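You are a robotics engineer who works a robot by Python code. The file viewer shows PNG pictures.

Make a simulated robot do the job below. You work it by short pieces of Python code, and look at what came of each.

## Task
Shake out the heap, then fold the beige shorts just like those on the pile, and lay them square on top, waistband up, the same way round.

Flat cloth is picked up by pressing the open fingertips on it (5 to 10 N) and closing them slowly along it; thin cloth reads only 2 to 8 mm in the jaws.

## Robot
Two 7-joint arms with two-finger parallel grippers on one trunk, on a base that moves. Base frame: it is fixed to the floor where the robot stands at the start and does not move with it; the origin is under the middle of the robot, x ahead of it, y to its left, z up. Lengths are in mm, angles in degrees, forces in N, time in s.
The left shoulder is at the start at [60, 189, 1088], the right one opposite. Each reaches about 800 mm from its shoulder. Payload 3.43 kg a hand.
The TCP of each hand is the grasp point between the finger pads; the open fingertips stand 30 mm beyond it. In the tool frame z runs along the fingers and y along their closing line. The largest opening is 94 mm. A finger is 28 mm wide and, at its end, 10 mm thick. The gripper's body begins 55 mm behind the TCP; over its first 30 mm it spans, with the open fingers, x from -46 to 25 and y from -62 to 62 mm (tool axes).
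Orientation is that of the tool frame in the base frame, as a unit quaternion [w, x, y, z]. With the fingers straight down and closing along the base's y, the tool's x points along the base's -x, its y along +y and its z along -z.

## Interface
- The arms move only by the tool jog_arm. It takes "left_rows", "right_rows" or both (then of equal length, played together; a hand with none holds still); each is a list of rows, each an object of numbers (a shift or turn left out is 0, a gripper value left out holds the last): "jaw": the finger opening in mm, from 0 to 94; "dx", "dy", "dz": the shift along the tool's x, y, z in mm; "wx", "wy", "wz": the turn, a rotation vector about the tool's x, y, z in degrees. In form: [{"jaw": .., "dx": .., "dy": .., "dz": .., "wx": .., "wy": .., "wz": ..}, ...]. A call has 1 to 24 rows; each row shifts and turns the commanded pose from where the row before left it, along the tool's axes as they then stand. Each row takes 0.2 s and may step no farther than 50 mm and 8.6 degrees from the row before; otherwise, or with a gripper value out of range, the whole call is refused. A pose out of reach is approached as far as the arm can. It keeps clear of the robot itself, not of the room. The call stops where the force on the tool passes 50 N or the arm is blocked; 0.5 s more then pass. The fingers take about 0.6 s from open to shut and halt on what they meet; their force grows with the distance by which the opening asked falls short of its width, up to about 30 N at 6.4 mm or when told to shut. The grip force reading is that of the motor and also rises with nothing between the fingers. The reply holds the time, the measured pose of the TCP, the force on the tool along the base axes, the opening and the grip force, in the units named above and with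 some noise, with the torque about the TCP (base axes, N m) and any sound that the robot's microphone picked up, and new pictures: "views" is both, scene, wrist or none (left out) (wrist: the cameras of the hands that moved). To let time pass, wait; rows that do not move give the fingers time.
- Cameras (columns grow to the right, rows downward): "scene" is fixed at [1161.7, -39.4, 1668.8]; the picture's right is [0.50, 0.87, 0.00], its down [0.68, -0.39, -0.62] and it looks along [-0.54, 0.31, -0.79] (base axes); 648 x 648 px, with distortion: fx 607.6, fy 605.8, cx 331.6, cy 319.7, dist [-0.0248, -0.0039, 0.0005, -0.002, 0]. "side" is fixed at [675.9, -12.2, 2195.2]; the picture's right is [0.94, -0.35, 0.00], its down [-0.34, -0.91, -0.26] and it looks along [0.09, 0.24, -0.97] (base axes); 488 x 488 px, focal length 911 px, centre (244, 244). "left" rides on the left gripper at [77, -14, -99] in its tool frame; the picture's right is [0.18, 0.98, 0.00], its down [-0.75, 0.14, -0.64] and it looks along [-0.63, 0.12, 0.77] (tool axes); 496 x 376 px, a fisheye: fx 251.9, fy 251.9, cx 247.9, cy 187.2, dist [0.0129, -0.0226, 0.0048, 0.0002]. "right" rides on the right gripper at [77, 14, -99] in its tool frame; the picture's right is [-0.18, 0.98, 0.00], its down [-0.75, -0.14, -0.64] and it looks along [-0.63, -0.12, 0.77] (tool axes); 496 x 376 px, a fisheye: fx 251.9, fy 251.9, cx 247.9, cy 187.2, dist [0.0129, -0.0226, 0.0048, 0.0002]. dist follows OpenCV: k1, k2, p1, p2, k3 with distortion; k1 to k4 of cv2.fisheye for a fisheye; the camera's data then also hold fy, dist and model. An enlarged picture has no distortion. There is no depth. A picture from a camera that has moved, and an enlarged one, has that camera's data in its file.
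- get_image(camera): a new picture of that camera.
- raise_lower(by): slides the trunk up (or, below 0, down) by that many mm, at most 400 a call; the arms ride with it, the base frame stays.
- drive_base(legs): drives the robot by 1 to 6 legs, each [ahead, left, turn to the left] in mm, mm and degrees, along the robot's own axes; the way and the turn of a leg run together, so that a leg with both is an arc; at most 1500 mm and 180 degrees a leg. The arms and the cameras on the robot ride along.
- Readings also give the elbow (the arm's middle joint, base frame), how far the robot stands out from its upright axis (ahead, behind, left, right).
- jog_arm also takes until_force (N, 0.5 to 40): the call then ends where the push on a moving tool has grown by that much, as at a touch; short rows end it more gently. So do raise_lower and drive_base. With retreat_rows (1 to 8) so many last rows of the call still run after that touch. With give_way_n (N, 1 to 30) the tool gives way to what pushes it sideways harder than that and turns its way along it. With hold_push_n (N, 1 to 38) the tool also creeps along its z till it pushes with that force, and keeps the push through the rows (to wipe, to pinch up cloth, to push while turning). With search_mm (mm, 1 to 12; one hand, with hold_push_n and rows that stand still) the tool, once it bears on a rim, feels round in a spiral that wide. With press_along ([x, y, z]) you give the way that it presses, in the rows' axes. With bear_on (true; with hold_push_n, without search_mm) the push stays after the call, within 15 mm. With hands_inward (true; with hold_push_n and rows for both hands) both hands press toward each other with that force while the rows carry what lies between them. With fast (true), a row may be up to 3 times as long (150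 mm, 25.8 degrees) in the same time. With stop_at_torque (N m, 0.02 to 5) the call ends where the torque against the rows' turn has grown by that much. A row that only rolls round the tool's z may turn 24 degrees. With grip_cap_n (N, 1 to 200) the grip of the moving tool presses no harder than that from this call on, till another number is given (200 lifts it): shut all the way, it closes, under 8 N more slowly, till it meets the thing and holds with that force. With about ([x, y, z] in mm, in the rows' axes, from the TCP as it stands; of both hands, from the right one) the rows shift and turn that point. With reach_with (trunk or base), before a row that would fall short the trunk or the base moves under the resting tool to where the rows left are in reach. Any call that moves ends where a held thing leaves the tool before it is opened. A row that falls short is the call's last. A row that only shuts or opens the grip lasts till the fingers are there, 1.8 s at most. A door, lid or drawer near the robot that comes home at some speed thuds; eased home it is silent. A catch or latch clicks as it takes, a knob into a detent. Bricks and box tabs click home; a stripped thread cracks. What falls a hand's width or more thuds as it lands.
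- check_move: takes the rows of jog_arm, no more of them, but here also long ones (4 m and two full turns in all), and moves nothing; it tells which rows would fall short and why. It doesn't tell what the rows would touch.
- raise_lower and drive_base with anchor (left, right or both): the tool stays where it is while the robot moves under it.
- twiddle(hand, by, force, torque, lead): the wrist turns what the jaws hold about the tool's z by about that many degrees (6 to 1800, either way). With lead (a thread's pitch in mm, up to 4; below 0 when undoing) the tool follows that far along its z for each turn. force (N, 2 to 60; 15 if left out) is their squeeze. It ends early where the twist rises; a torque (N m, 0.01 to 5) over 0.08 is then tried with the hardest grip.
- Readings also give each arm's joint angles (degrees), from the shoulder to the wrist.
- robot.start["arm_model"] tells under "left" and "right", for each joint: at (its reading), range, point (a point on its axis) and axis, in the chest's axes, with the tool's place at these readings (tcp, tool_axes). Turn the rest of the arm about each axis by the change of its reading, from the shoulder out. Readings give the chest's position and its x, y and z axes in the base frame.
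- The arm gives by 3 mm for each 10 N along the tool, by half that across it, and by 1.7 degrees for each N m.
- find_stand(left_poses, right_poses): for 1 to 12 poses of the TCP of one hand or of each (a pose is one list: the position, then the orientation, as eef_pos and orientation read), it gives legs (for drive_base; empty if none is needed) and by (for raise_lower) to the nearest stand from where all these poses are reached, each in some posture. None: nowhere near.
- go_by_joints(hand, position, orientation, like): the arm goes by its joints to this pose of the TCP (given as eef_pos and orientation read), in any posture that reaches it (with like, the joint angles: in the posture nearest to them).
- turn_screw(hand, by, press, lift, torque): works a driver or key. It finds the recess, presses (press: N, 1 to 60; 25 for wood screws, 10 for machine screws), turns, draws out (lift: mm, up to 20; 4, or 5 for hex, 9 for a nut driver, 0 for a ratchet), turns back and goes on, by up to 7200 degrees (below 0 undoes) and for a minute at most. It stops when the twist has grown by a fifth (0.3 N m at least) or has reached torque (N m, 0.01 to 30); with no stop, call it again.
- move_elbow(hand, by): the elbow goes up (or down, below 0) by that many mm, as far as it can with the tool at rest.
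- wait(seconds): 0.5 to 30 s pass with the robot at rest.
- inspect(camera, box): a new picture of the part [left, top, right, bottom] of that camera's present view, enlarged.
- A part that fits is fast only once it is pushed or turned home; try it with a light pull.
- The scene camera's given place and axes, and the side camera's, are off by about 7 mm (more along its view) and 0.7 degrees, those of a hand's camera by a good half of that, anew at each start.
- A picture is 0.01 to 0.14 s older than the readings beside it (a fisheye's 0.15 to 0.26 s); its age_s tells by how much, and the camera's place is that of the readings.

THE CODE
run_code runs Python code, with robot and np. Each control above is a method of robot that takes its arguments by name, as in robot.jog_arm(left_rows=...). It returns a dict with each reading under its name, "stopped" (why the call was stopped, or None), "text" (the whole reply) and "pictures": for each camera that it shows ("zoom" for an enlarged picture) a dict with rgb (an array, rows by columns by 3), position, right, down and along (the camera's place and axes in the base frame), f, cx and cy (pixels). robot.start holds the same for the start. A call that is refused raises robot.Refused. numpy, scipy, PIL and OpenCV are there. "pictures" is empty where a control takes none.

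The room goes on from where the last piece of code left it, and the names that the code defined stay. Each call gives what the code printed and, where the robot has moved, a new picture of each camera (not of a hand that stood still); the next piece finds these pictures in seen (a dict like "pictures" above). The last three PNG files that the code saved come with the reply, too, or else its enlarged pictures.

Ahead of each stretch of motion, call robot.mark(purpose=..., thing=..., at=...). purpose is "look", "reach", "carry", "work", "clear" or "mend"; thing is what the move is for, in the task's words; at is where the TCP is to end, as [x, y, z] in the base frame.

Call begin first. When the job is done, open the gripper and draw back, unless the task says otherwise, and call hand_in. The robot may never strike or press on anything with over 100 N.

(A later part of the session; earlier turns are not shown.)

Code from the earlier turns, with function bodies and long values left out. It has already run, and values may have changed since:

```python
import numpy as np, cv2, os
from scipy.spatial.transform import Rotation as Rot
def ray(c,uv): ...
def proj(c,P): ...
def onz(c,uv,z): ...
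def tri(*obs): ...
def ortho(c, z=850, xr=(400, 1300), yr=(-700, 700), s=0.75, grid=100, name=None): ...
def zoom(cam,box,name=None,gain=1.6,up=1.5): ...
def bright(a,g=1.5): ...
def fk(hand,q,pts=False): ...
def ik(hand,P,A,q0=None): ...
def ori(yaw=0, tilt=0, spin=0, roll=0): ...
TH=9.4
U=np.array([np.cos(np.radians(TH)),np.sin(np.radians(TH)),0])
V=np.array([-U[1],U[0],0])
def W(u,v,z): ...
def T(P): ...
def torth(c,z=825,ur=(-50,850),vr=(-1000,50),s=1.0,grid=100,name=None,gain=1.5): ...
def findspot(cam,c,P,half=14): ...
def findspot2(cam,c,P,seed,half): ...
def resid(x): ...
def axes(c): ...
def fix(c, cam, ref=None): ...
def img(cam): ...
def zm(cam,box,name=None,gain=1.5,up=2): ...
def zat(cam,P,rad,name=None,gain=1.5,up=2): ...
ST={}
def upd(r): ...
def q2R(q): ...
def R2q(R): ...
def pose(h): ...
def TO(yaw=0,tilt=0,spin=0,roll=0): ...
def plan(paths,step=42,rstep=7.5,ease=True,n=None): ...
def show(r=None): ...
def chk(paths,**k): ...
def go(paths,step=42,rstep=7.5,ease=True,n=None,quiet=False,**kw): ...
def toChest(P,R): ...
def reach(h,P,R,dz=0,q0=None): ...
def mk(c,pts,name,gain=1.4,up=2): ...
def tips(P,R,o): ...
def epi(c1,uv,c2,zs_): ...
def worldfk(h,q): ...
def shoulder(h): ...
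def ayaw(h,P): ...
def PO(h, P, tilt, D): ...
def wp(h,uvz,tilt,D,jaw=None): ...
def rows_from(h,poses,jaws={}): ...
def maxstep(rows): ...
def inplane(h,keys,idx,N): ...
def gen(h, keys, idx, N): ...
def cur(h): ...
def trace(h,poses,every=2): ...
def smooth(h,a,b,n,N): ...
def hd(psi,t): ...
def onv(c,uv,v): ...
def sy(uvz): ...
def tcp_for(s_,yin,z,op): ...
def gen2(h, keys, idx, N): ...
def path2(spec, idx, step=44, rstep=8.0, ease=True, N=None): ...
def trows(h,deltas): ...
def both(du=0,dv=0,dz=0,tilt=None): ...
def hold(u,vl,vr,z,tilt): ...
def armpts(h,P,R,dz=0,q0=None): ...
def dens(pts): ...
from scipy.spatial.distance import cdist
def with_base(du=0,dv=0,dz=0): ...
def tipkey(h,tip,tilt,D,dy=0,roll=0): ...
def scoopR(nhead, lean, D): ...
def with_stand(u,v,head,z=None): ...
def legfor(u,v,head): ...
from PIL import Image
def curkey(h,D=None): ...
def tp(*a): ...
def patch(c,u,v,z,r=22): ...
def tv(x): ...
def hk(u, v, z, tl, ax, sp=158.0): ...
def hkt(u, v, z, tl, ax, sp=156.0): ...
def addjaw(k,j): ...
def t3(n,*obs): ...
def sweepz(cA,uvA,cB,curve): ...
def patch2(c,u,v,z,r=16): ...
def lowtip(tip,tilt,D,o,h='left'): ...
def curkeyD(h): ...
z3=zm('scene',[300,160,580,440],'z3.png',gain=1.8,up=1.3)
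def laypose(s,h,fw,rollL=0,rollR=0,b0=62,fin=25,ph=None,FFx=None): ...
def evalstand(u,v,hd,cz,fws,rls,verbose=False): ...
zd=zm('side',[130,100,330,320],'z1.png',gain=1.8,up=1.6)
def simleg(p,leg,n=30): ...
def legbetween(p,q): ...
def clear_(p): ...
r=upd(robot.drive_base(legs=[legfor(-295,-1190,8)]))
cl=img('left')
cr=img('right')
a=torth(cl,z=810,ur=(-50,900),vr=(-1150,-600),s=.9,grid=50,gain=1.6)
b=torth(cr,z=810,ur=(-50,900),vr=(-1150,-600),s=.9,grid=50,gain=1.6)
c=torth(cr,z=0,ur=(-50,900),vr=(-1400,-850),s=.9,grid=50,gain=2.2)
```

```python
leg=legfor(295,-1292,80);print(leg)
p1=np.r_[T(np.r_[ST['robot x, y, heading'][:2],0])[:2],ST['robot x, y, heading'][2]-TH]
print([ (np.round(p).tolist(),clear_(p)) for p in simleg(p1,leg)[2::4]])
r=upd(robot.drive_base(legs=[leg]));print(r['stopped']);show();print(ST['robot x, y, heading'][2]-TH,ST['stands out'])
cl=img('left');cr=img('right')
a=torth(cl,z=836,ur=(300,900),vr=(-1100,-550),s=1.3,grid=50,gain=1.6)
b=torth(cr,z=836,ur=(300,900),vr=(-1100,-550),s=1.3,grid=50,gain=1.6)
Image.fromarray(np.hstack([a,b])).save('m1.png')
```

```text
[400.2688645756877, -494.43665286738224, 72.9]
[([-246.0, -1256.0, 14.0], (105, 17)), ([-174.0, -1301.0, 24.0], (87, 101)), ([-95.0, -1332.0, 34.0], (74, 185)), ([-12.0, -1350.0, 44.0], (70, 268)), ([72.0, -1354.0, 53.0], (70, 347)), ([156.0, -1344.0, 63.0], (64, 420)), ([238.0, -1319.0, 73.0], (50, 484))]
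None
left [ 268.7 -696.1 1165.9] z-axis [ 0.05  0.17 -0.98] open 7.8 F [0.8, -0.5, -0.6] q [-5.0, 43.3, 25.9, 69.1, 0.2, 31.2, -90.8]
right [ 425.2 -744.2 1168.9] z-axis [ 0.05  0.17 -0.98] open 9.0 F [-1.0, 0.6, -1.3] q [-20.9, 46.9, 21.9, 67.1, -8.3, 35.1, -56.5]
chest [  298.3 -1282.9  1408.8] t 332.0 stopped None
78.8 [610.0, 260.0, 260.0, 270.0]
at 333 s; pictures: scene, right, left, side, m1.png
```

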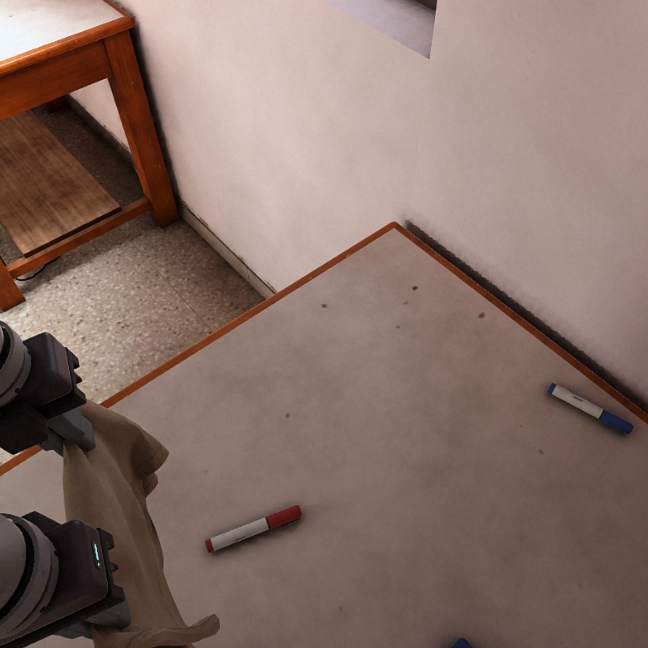

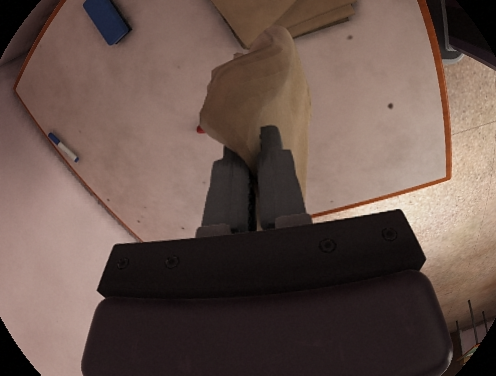

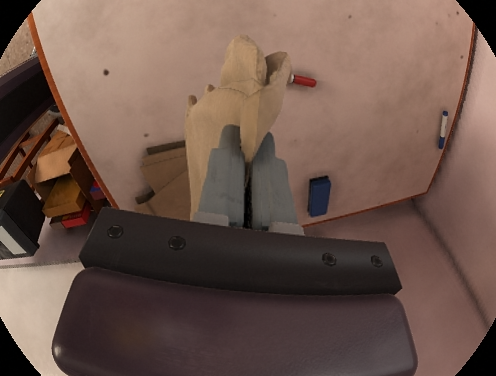

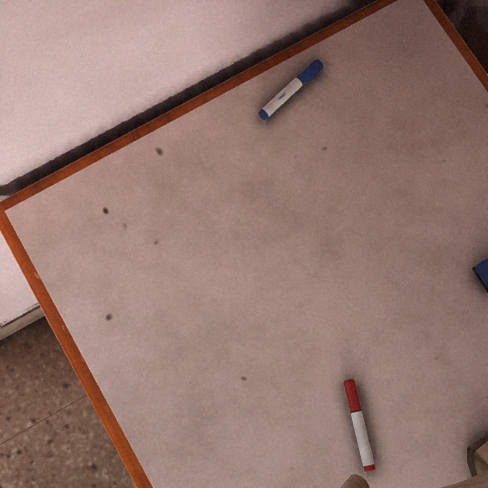

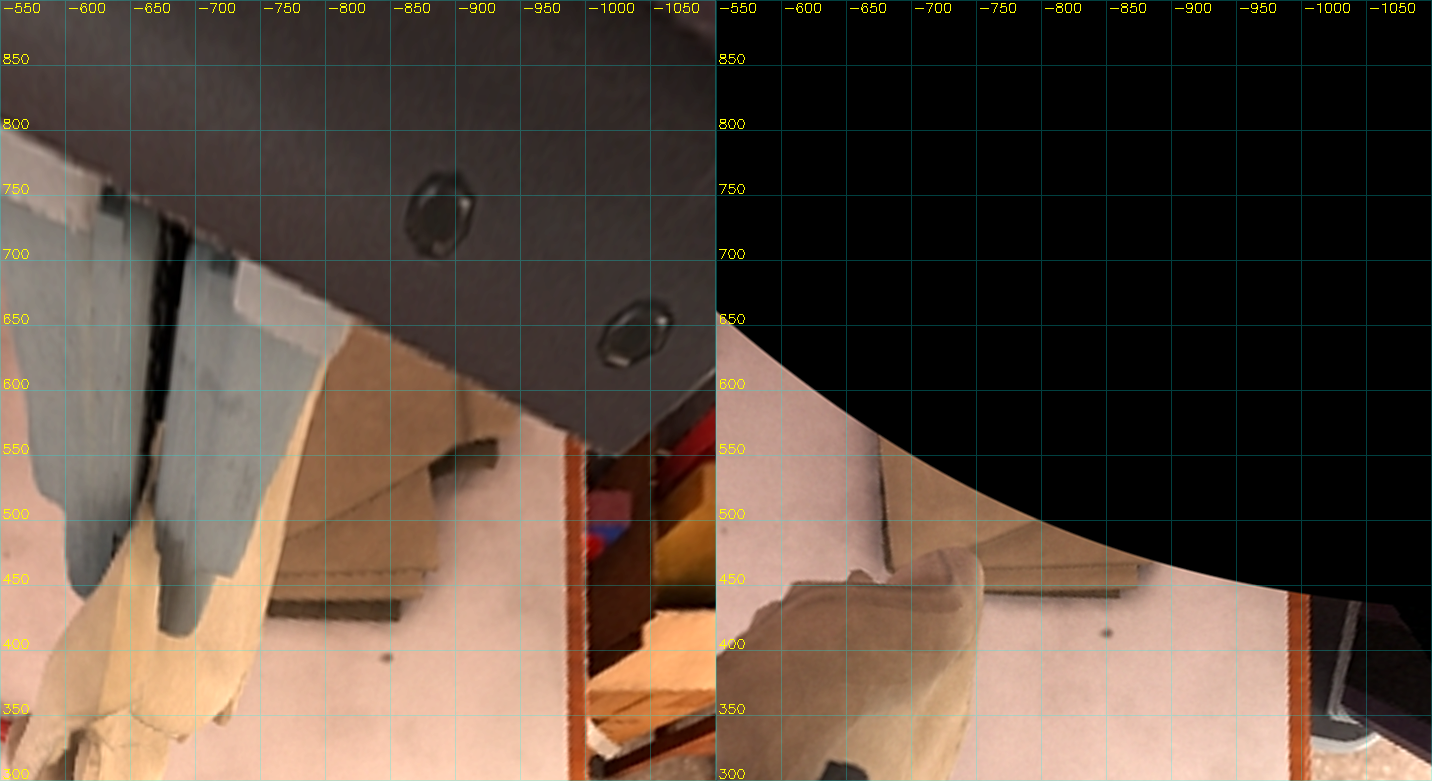

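```python
FF=np.array([732.,-664.])
o=laypose(-290,297,8,0,0)
mid={}
for h in ('left','right'):
    P,R=pose(h);P1,R1=o[h];mid[h]=((P+P1)/2+W(0,0,0)*0+ (U*12+V*12),Rot.from_rotvec(Rot.from_matrix(R1@R.T).as_rotvec()/2).as_matrix()@R,None)
pa={h:[mid[h],(*o[h],None)] for h in o}
rows,poses=plan(pa,step=30)
for i in range(0,len(poses['left']),2):
    qa,ea,pa_=armpts('right',*poses['right'][i][:2]);qb,eb,pb=armpts('left',*poses['left'][i][:2])
    print(i,qa.round(),round(ea,1),qb.round(),round(eb,1),round(cdist(dens(pa_),dens(pb)).min()),round(np.linalg.norm(poses['right'][i][0]-poses['left'][i][0]),1))
r=chk(pa,step=30)
```

```text
0 [-20.  45.  23.  69.  -8.  33. -59.] 0.0 [ -7.  42.  27.  70.  -1.  30. -88.] 0.0 163 163.3
2 [-14.  39.  27.  78.  -6.  27. -68.] 0.0 [-14.  39.  29.  75.  -4.  28. -74.] 0.0 161 161.8
4 [ -8.  33.  30.  85.  -4.  22. -80.] 0.0 [-21.  36.  32.  77.  -8.  27. -60.] 0.0 160 160.8
6 [ -2.  29.  33.  90.   1.  18. -94.] 0.0 [-29.  33.  34.  78. -11.  27. -47.] 0.0 160 160.4
8 [   6.   23.   39.   92.    7.   17. -110.] 0.0 [-37.  32.  36.  78. -13.  29. -34.] 0.0 159 160.5
10 [  14.   16.   48.   92.   12.   17. -126.] 0.0 [-45.  32.  36.  77. -14.  31. -22.] 0.0 159 161.2
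12 [  22.   11.   55.   90.   16.   18. -142.] 0.0 [-53.  34.  35.  75. -14.  33. -11.] 0.0 157 162.3
14 [  29.    8.   59.   89.   18.   19. -152.] 0.0 [-58.  36.  34.  73. -13.  36.  -4.] 0.0 156 163.5
15 rows: every row is in reach
at 334 s; pictures: scene, side
```

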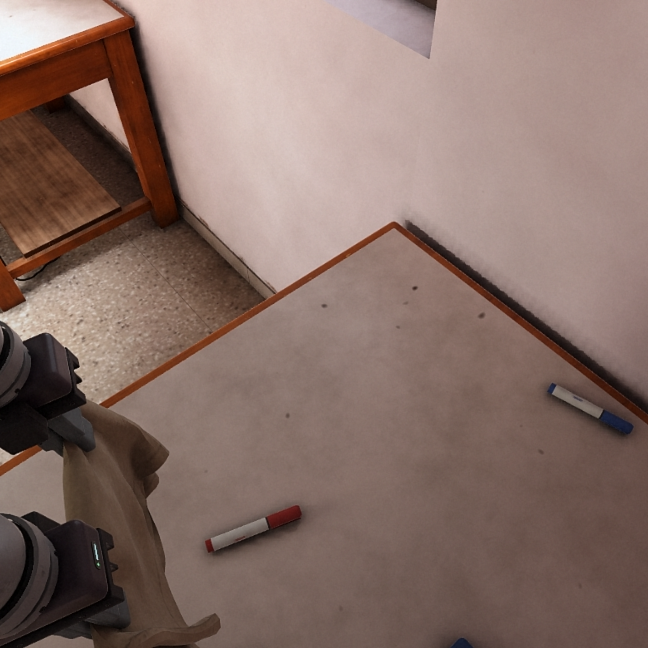

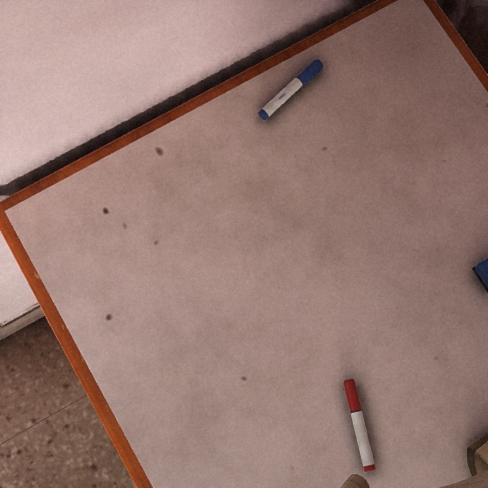

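```python
robot.mark(purpose='carry',thing='folded beige shorts to the pile',at=list(o['right'][0]))
r=go(pa,step=30,quiet=True)
if not r['stopped']:
    r=upd(robot.raise_lower(by=-150,anchor='both'));print(r['stopped']);show()
cl=img('left');cr=img('right')
a=torth(cl,z=836,ur=(350,900),vr=(-1100,-550),s=1.4,grid=50,gain=1.6)
b=torth(cr,z=836,ur=(350,900),vr=(-1100,-550),s=1.4,grid=50,gain=1.6)
Image.fromarray(np.hstack([a,b])).save('m1.png')
```

```text
None
left [  539.7 -1005.5  1162.9] z-axis [-0.02  0.14 -0.99] open 7.8 F [0.6, -0.2, -0.8] q [-58.1, 20.6, 31.7, 72.2, -9.7, 53.8, -9.2]
right [ 701.4 -989.6 1162.6] z-axis [-0.02  0.14 -0.99] open 8.7 F [-0.5, 0.3, -1.2] q [28.9, -4.0, 40.4, 99.9, 9.5, 38.4, -143.0]
chest [  299.6 -1286.4  1273.1] t 344.2 stopped None
at 345 s; pictures: scene, right, left, side, m1.png
```

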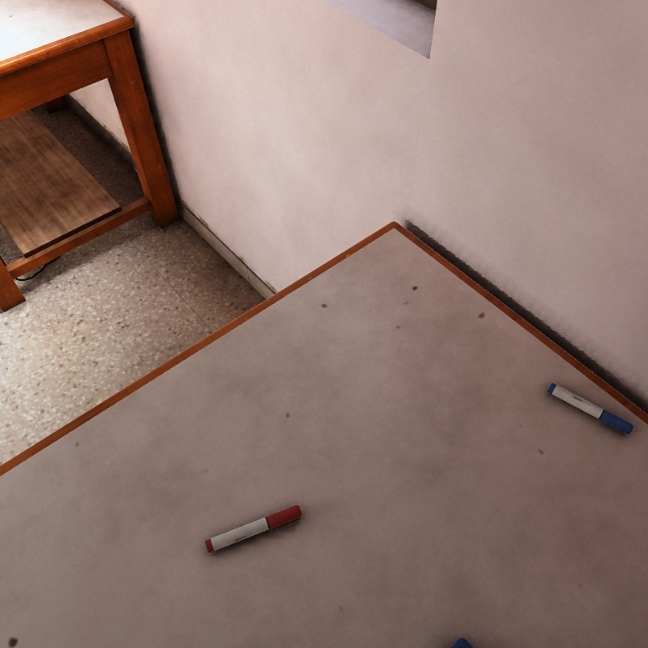

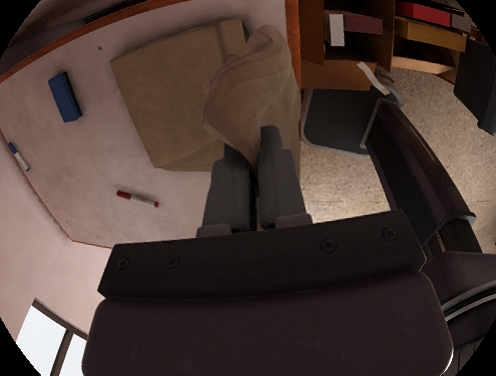

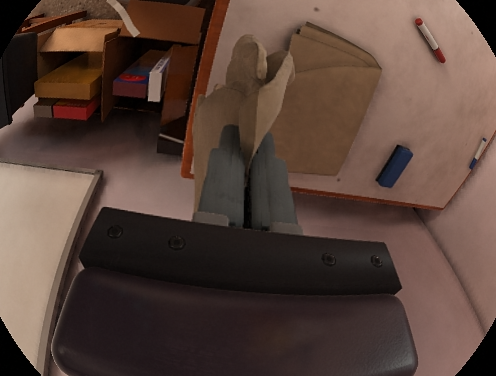

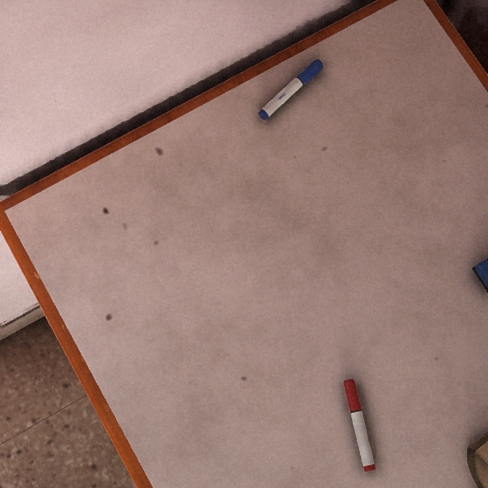

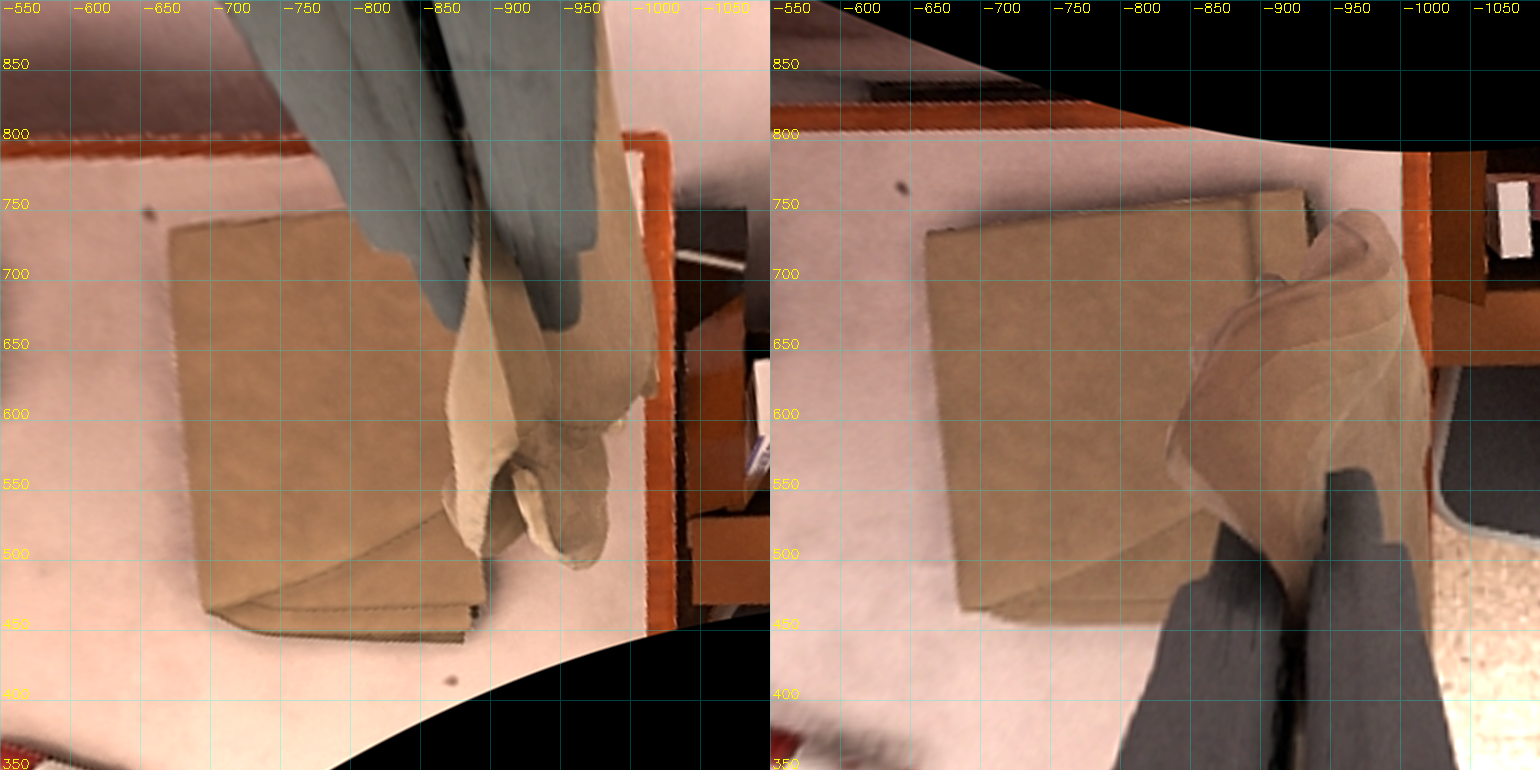

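```python
zl_=zm('left',[90,0,250,160],'z1.png',gain=2.4,up=1.6)
zr_=zm('right',[270,0,410,140],'z2.png',gain=2.6,up=1.6)
```

```text
at 345 s; pictures: z1.png, z2.png
```

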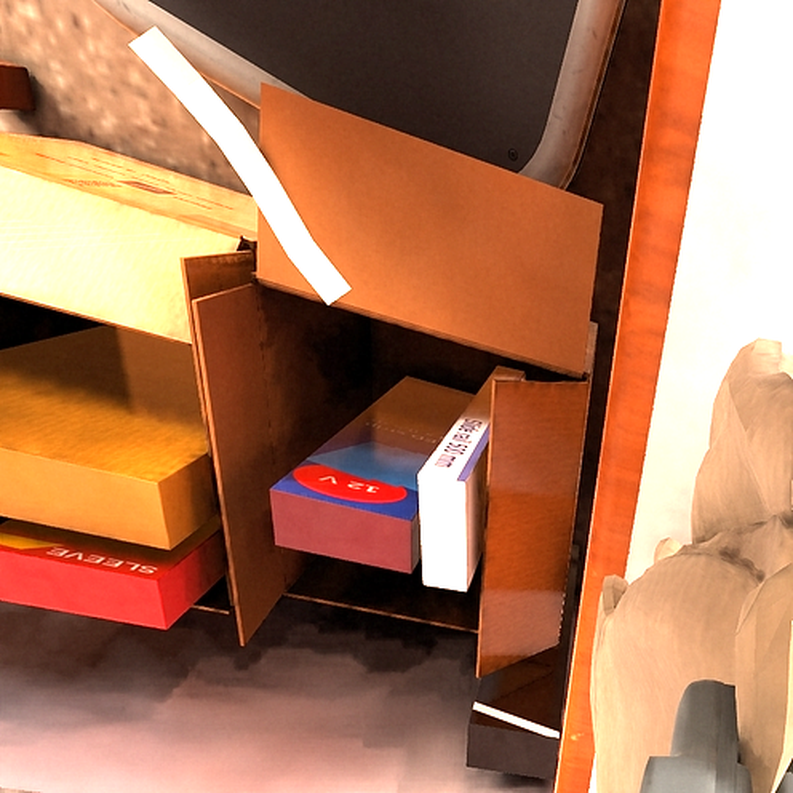

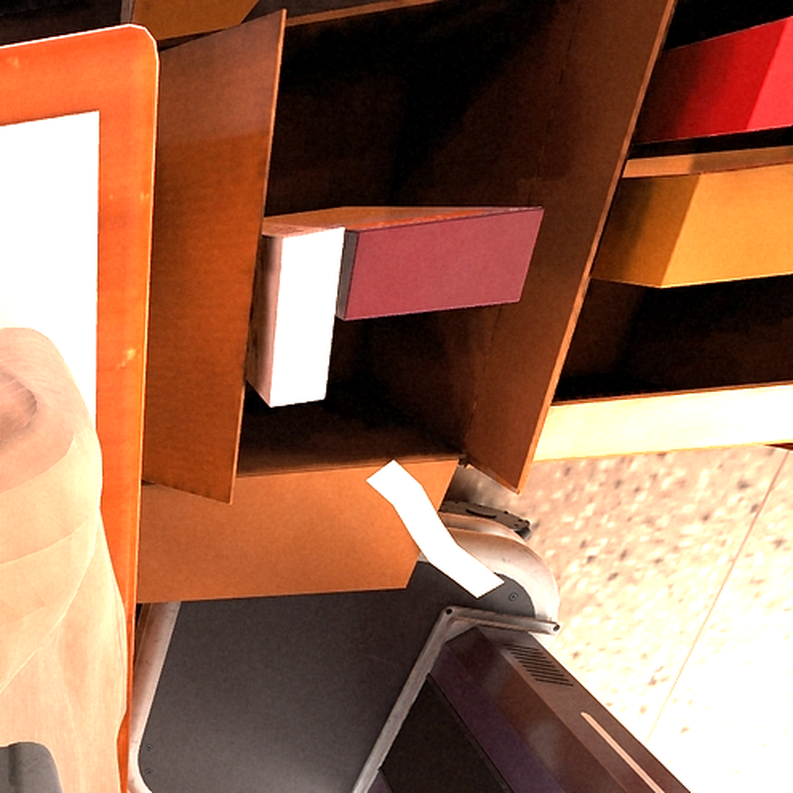

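```python
s=1.6
for n,a,b in [('white book near-right',(419,470),(324,399)),('white book far-right',(423,586),(344,227)),('maroon far',(276,546),(543,207)),('maroon near',(270,487),(520,301)),
              ('flap free corner',(261,82),(406,587)),('flap hinge corner',(256,280),(458,455)),('tape end',(156,26),(503,583)),('tape root',(351,289),(367,479)),
              ('standing flap near',(494,380),(231,502)),('standing flap far',(477,678),(285,10)),('other flap',(193,298),(519,492))]:
    t3(n,(zl_,(a[0]/s,a[1]/s)),(zr_,(b[0]/s,b[1]/s)))
t3('deck screw',(zl_,(513/s,154/s)),(zr_,(149/s,748/s)))
for z in (150,200,250): print(z,[T(onz(zr_,(x/s,y/s),z)).round().tolist() for x,y in [(149,748),(513,596),(480,522),(558,600),(448,610)]])
print('wheel',[T(onz(zr_,(490/s,505/s),z)).round().tolist() for z in (60,120)])
```

```text
white book near-right [  672.5 -1157.8   548.8] [3.6 3.6]
white book far-right [  762.9 -1151.1   557.5] [4.2 4.2]
maroon far [  761.4 -1266.6   544.6] [4.6 4.6]
maroon near [  716.1 -1268.9   541.1] [3.8 3.8]
flap free corner [  476.2 -1309.8   346.5] [5.4 5.4]
flap hinge corner [  600.8 -1308.2   398.6] [6.4 6.4]
tape end [  467.5 -1398.    320.8] [4.1 4.1]
tape root [  586.7 -1238.    397. ] [5. 5.]
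standing flap near [  602.1 -1109.6   509. ] [4. 4.]
standing flap far [  861.9 -1106.4   517.2] [4. 4.]
other flap [  602.  -1308.7   532.2] [4.4 4.4]
deck screw [  464.9 -1071.6   657.5] [25.1 25.1]
150 [[203.0, -1080.0, 150.0], [395.0, -1490.0, 150.0], [479.0, -1429.0, 150.0], [388.0, -1541.0, 150.0], [381.0, -1423.0, 150.0]]
200 [[229.0, -1077.0, 200.0], [412.0, -1468.0, 200.0], [493.0, -1410.0, 200.0], [406.0, -1517.0, 200.0], [399.0, -1404.0, 200.0]]
250 [[255.0, -1073.0, 250.0], [430.0, -1447.0, 250.0], [506.0, -1391.0, 250.0], [423.0, -1493.0, 250.0], [417.0, -1385.0, 250.0]]
wheel [[473.0, -1469.0, 60.0], [489.0, -1446.0, 120.0]]
at 345 s; pictures: none, as the robot has not moved
```

```python
FF=np.array([735.,-665.5]);PH=96.3;Fw=np.array([np.cos(np.radians(PH)),np.sin(np.radians(PH))])
def lp(s,h,fw,rl=0,rr=0,b0=60,ph=None): return laypose(s,h,fw,rl,rr,b0=b0,fin=20,ph=ph)
P,R=pose('right');tipR=T(P+R[:,2]*28);print('s now',(tipR[:2]-FF)@Fw+20,'b',(tipR[:2]-FF)@np.array([-Fw[1],Fw[0]]))
keys=[(-295,200,0,0),(-295,105,-6,0),(-230,98,-4,0),(-160,88,1,2),(-90,68,7,5),(-40,46,11,7),(0,32,14,9),(30,50,18,10)]
qa=ST['right_joint angles'];qb=ST['left_joint angles']
for s_,h_,fw,rl in keys:
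    o=lp(s_,h_,fw,rl)
    qa,ea,pa_=armpts('right',*o['right'],q0=qa);qb,eb,pb=armpts('left',*o['left'],q0=qb)
    print((s_,h_),T(o['right'][0]).round(),qa.round(),round(ea,1),qb.round(),round(eb,1),round(cdist(dens(pa_),dens(pb)).min()))
r=chk({h:[(*lp(*k)[h],None) for k in keys] for h in ('left','right')},step=30)
```

```text
s now -294.5935600523864 b 69.04055880937827
(-295, 200) [ 710. -985. 1066.] [  26.   11.   46.   92.   -0.   31. -133.] 0.0 [-55.  32.  35.  68.   0.  45. -18.] 0.0 153
(-295, 105) [ 710. -982.  971.] [  23.   28.   49.   81.   -9.   26. -123.] 0.0 [-52.  46.  36.  60.   9.  40. -28.] 0.0 159
(-230, 98) [ 703. -919.  964.] [  18.   37.   44.   72.   -5.   31. -122.] 0.0 [-46.  53.  32.  54.   5.  43. -31.] 0.0 157
(-160, 88) [ 695. -851.  954.] [  15.   46.   38.   62.    1.   33. -123.] 0.0 [-40.  59.  29.  48.   0.  42. -33.] 0.0 164
(-90, 68) [ 688. -785.  934.] [  12.   58.   32.   50.    6.   34. -124.] 0.0 [-35.  67.  25.  40.  -4.  39. -34.] 0.0 171
(-40, 46) [ 683. -737.  911.] [  10.   72.   23.   39.    8.   37. -124.] 0.0 [-32.  78.  19.  32.  -6.  39. -36.] 0.0 174
(0, 32) [ 678. -699.  897.] [   9.   86.   12.   28.    9.   42. -122.] 0.0 [-29.  90.  10.  24.  -6.  40. -38.] 0.0 177
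(30, 50) [ 675. -671.  915.] [   8.   91.    6.   23.   11.   44. -122.] 0.0 [-28.  91.   7.  22.  -9.  40. -37.] 0.0 178
19 rows: every row is in reach
at 345 s; pictures: scene, side
```

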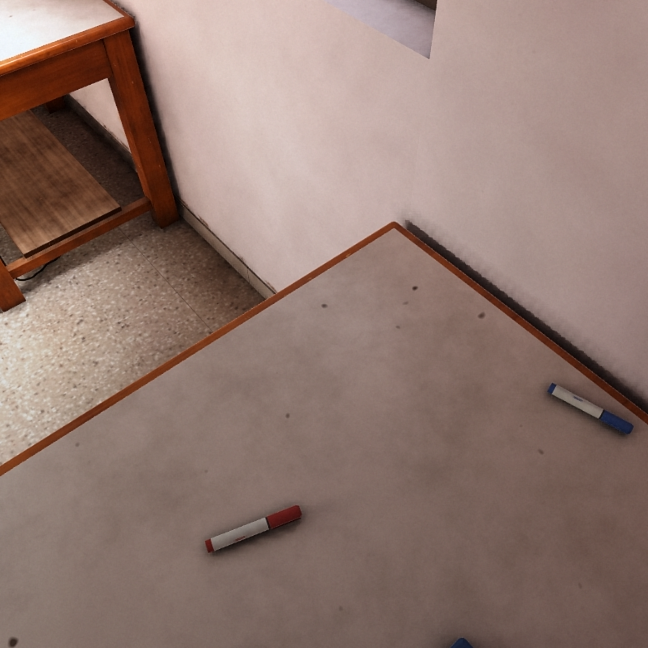

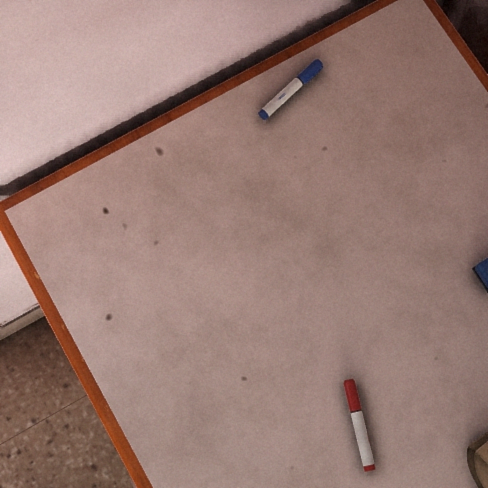

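```python
x,y,hd=ST['robot x, y, heading'];B0=T(np.array([x,y,0]))[:2];H0=hd-TH;print(B0,H0)
robot.mark(purpose='carry',thing='folded beige shorts onto the pile',at=list(lp(0,32,14)['right'][0]))
r=upd(robot.drive_base(legs=[legfor(B0[0]+4,B0[1]-110,H0)]));print(r['stopped'])
P,R=pose('right');tipR=T(P+R[:,2]*28);s0=(tipR[:2]-FF)@Fw+20;print('s',s0,'b',(tipR[:2]-FF)@np.array([-Fw[1],Fw[0]]))
if not r['stopped'] and s0<-392:
    ks=[lp(s0,235,2,b0=70),lp(s0,168,-5,b0=67)]
    pa={h:[(*k[h],None) for k in ks] for h in ('left','right')}
    r=chk(pa,step=30)
    if 'every row' in r['text']:
        r=go(pa,step=30,quiet=True)
        r=upd(robot.raise_lower(by=-60));print(r['stopped'])
show()
z1=zm('right',[110,0,370,260],'z1.png',gain=2,up=1.4)
z2=zm('left',[130,0,390,260],'z2.png',gain=2.0,up=1.4)
```

```text
[  299.47551783 -1290.33858511] 78.8
None
s -405.3870190868013 b 78.05773326646072
6 rows: every row is in reach
None
left [  552.5 -1111.3   974.8] z-axis [ 0.01 -0.08 -1.  ] open 7.8 F [0.2, 0.0, -1.0] q [-52.5, 38.4, 31.3, 67.3, 6.2, 44.7, -24.2]
right [  714.3 -1094.1   974.4] z-axis [ 0.01 -0.09 -1.  ] open 8.7 F [-0.9, 0.1, -1.4] q [24.1, 17.3, 46.2, 87.2, -6.1, 33.1, -126.5]
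chest [  302.8 -1397.2  1207.5] t 350.4 stopped None
at 352 s; pictures: scene, right, left, side, z1.png, z2.png
```

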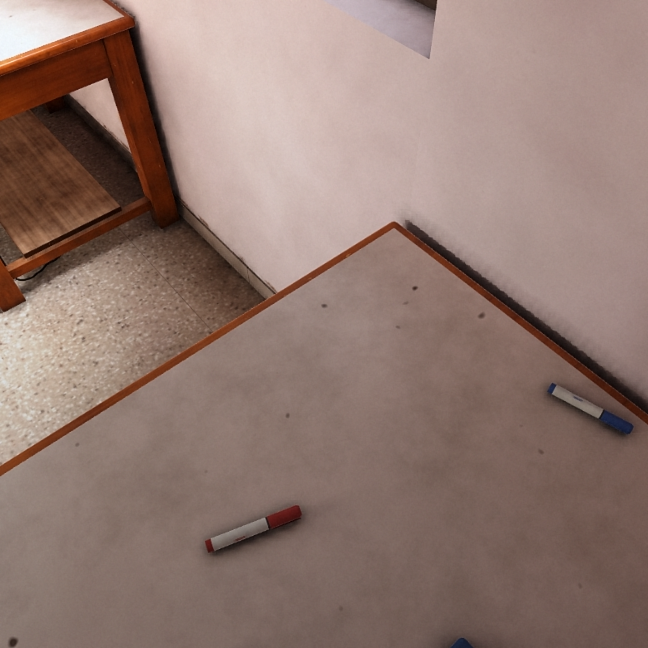

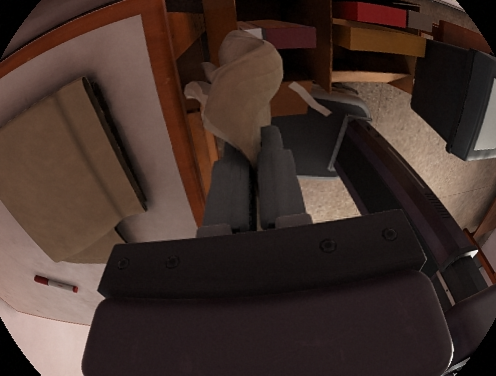

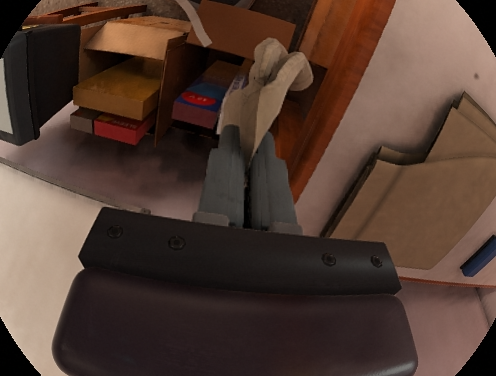

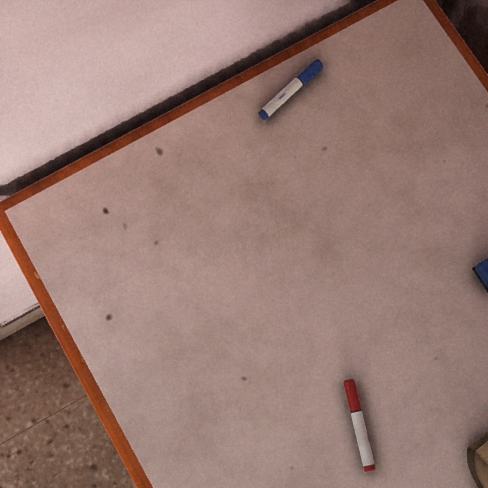

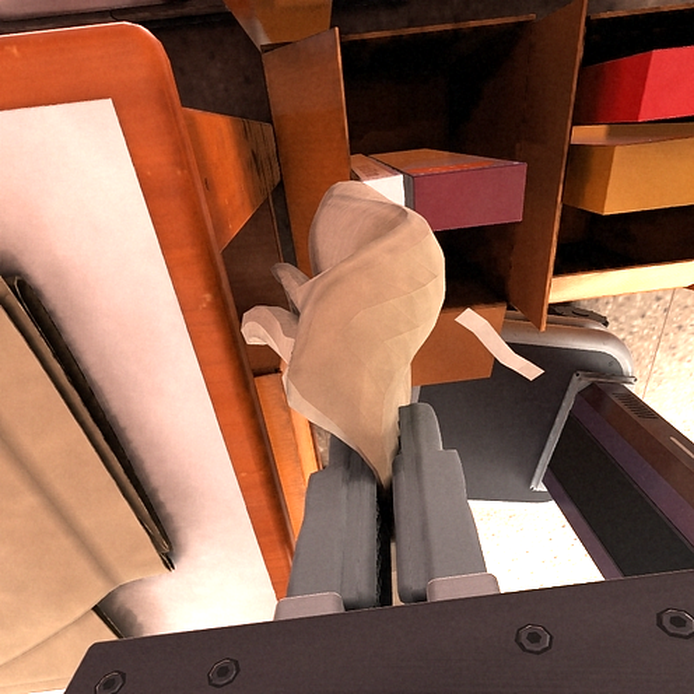

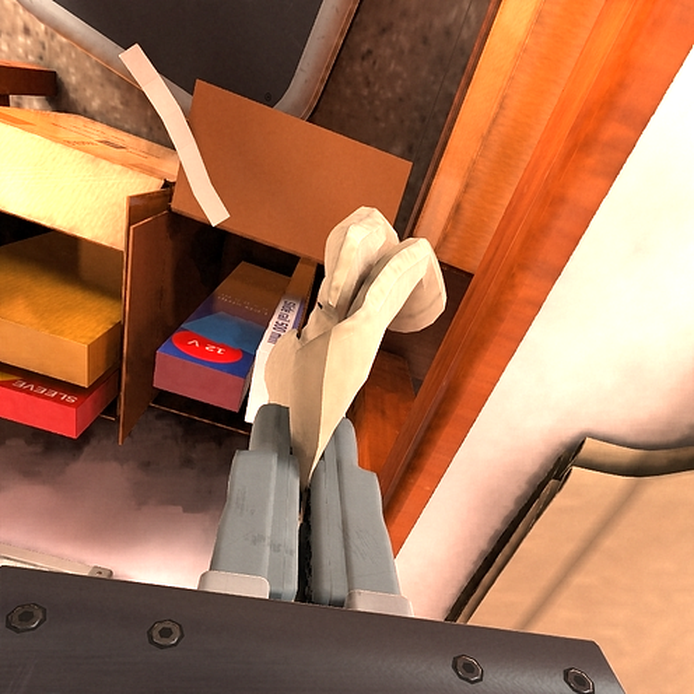

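```python
r=upd(robot.drive_base(legs=[legfor(B0[0]-2,B0[1]+2,H0)]));print(r['stopped']);show()
P,R=pose('right');tipR=T(P+R[:,2]*28);print('s',(tipR[:2]-FF)@Fw+20,'b',(tipR[:2]-FF)@np.array([-Fw[1],Fw[0]]),ST['robot x, y, heading'][2]-TH)
z1=zm('right',[110,0,370,260],'z1.png',gain=2,up=1.4)
z2=zm('left',[130,0,390,260],'z2.png',gain=2.0,up=1.4)
```

```text
None
left [  552.  -1003.8   974.3] z-axis [ 0.01 -0.09 -1.  ] open 7.8 F [0.8, -0.4, -1.2] q [-52.5, 38.5, 31.4, 67.3, 6.6, 44.7, -24.6]
right [ 714.4 -986.5  973.8] z-axis [ 0.01 -0.09 -1.  ] open 8.7 F [-1.4, -0.2, -1.2] q [24.1, 17.5, 46.2, 87.2, -6.1, 33.0, -126.5]
chest [  301.7 -1288.7  1207.3] t 354.5 stopped None
s -299.2400274527358 b 55.7897172009825 78.39999999999999
at 356 s; pictures: scene, right, left, side, z1.png, z2.png
```

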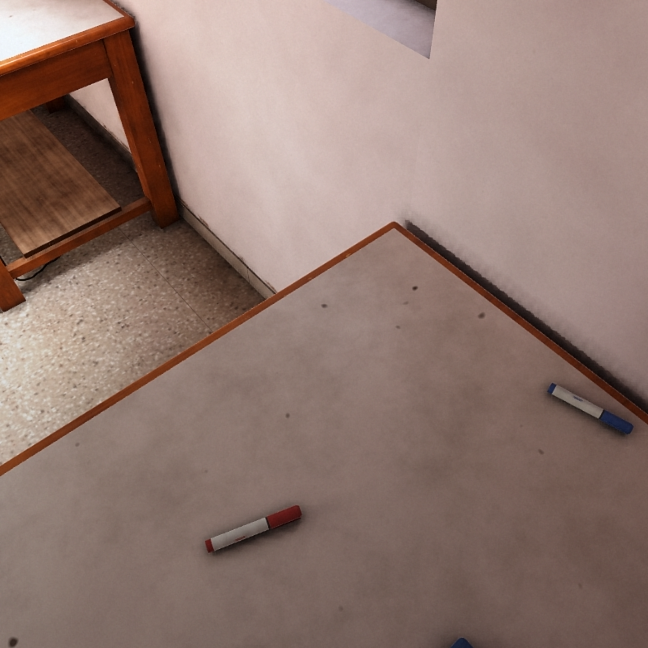

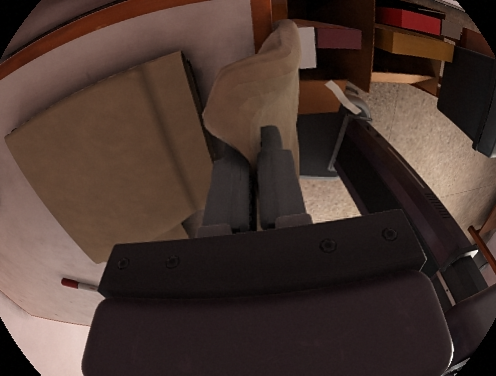

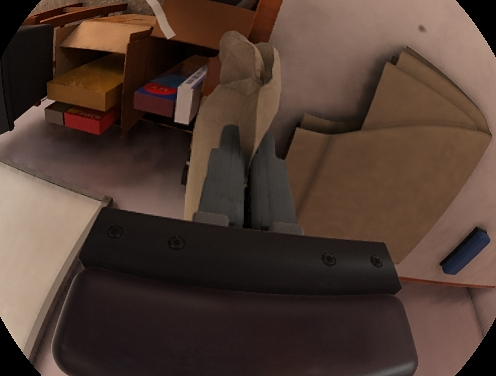

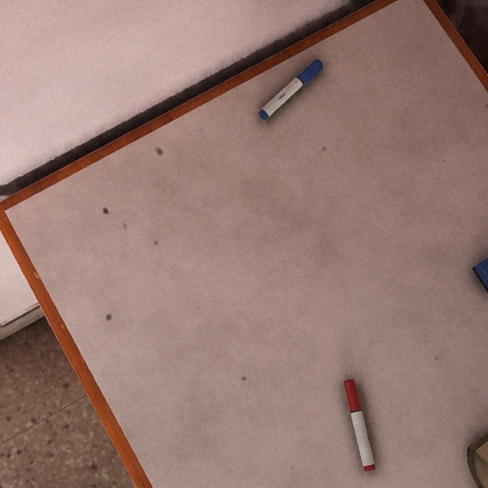

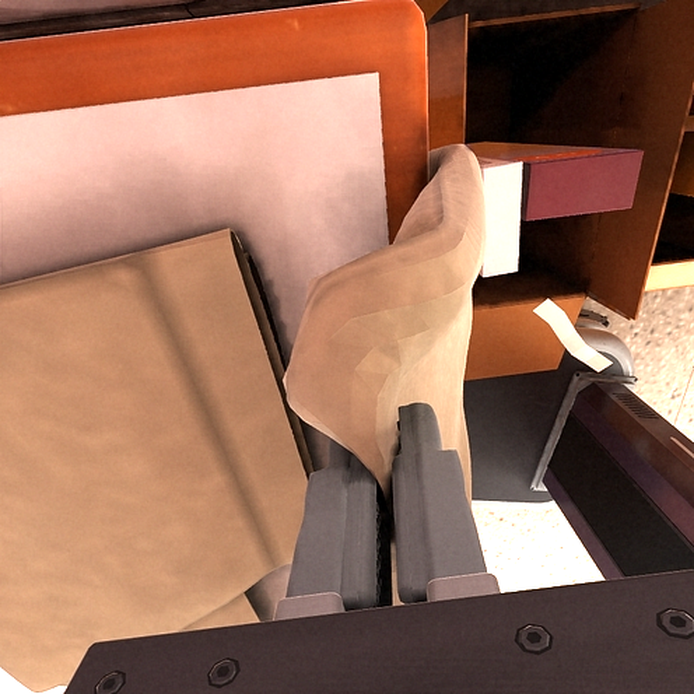

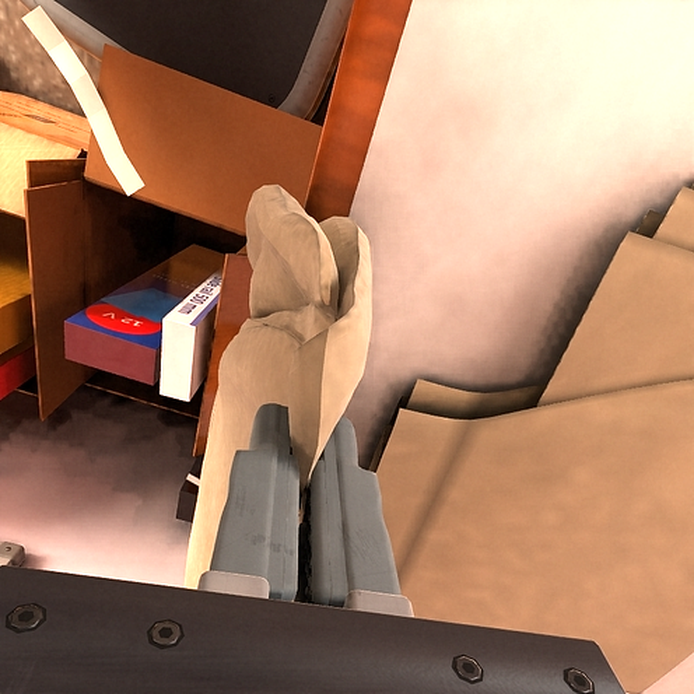

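```python
cl0=img('left');cr0=img('right')
ks=[lp(-240,98,-4,0,b0=58),lp(-180,90,0,1),lp(-120,78,4,4)]
pa={h:[(*k[h],None) for k in ks] for h in ('left','right')}
r=chk(pa,step=20)
if 'every row' in r['text']:
    r=go(pa,step=20)
cl=img('left');cr=img('right')
ims=[torth(c,z=836,ur=(400,850),vr=(-1060,-610),s=1.5,grid=50,gain=1.7) for c in (cl0,cr0,cl,cr)]
Image.fromarray(np.vstack([np.hstack(ims[:2]),np.hstack(ims[2:])])).save('m1.png')
```

```text
10 rows: every row is in reach
left [ 526.6 -830.   943.1] z-axis [ 0.06  0.07 -1.  ] open 7.8 F [1.0, -0.3, -0.3] q [-36.7, 53.6, 25.0, 52.4, -1.3, 43.4, -34.6]
right [ 691.5 -811.7  943.1] z-axis [-0.01  0.07 -1.  ] open 8.7 F [-1.9, -0.7, -0.2] q [12.3, 43.5, 33.8, 59.7, 2.8, 39.5, -122.1]
chest [  301.7 -1286.9  1207.3] t 361.1 stopped None
at 361 s; pictures: scene, right, left, side, m1.png
```

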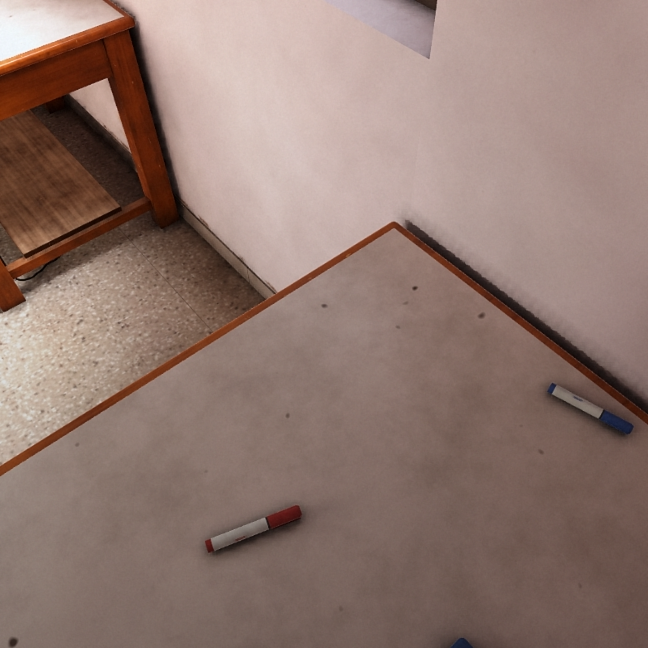

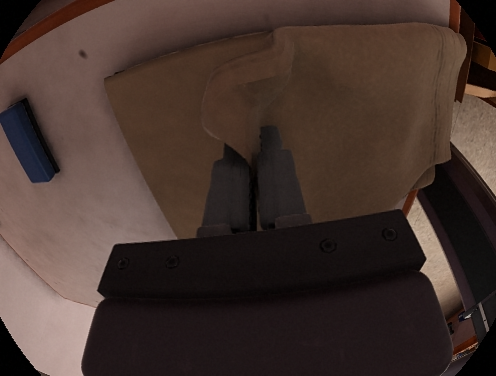

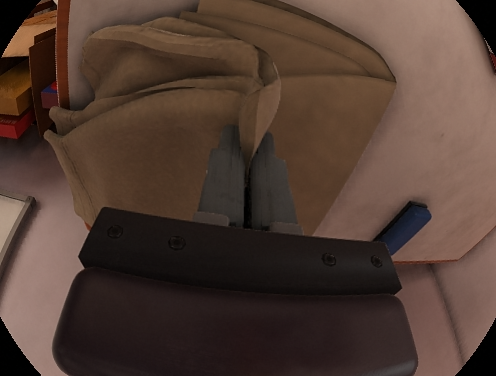

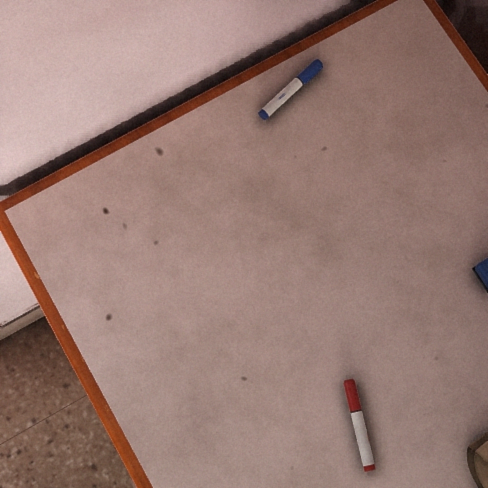

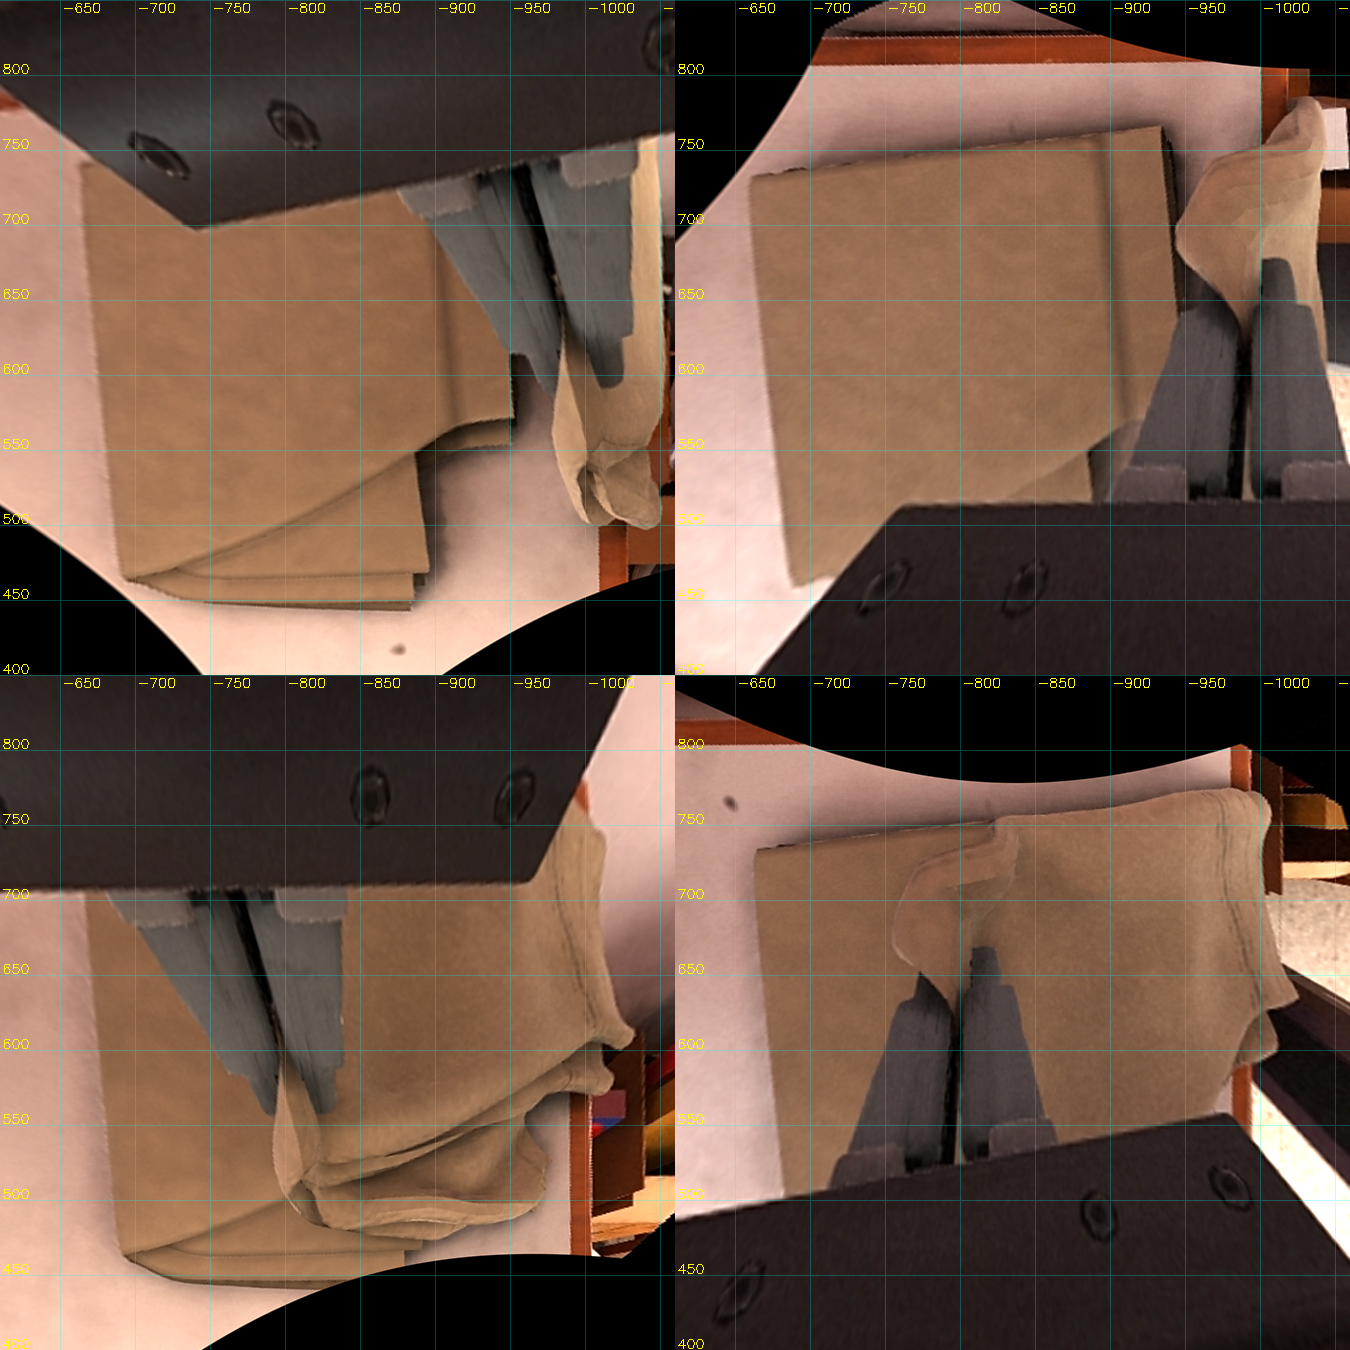

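```python
ks=[lp(-80,62,6,5),lp(-45,46,9,6),lp(-15,36,11,7)]
pa={h:[(*k[h],None) for k in ks] for h in ('left','right')}
r=chk(pa,step=18)
if 'every row' in r['text']:
    r=go(pa,step=18)
cl=img('left');cr=img('right')
ims=[torth(c,z=z,ur=(400,850),vr=(-1060,-610),s=1.5,grid=50,gain=1.9) for z in (836,852) for c in (cl,cr)]
Image.fromarray(np.vstack([np.hstack(ims[:2]),np.hstack(ims[2:])])).save('m1.png')
z1=zm('right',[100,0,496,280],'z1.png',gain=2.3,up=2)
z2=zm('left',[0,0,396,280],'z2.png',gain=2.3,up=2)
```

```text
8 rows: every row is in reach
left [ 514.  -732.   901.9] z-axis [ 0.1   0.2  -0.97] open 7.8 F [1.0, -0.8, 0.0] q [-29.7, 72.7, 15.5, 35.7, -4.9, 43.6, -38.8]
right [ 679.3 -713.   902.5] z-axis [-0.02  0.19 -0.98] open 9.0 F [-0.8, -1.5, 2.1] q [8.3, 68.3, 20.2, 37.4, 7.0, 44.4, -120.8]
chest [  301.5 -1286.7  1207.4] t 363.2 stopped None
at 363 s; pictures: scene, right, left, side, m1.png, z1.png, z2.png
```

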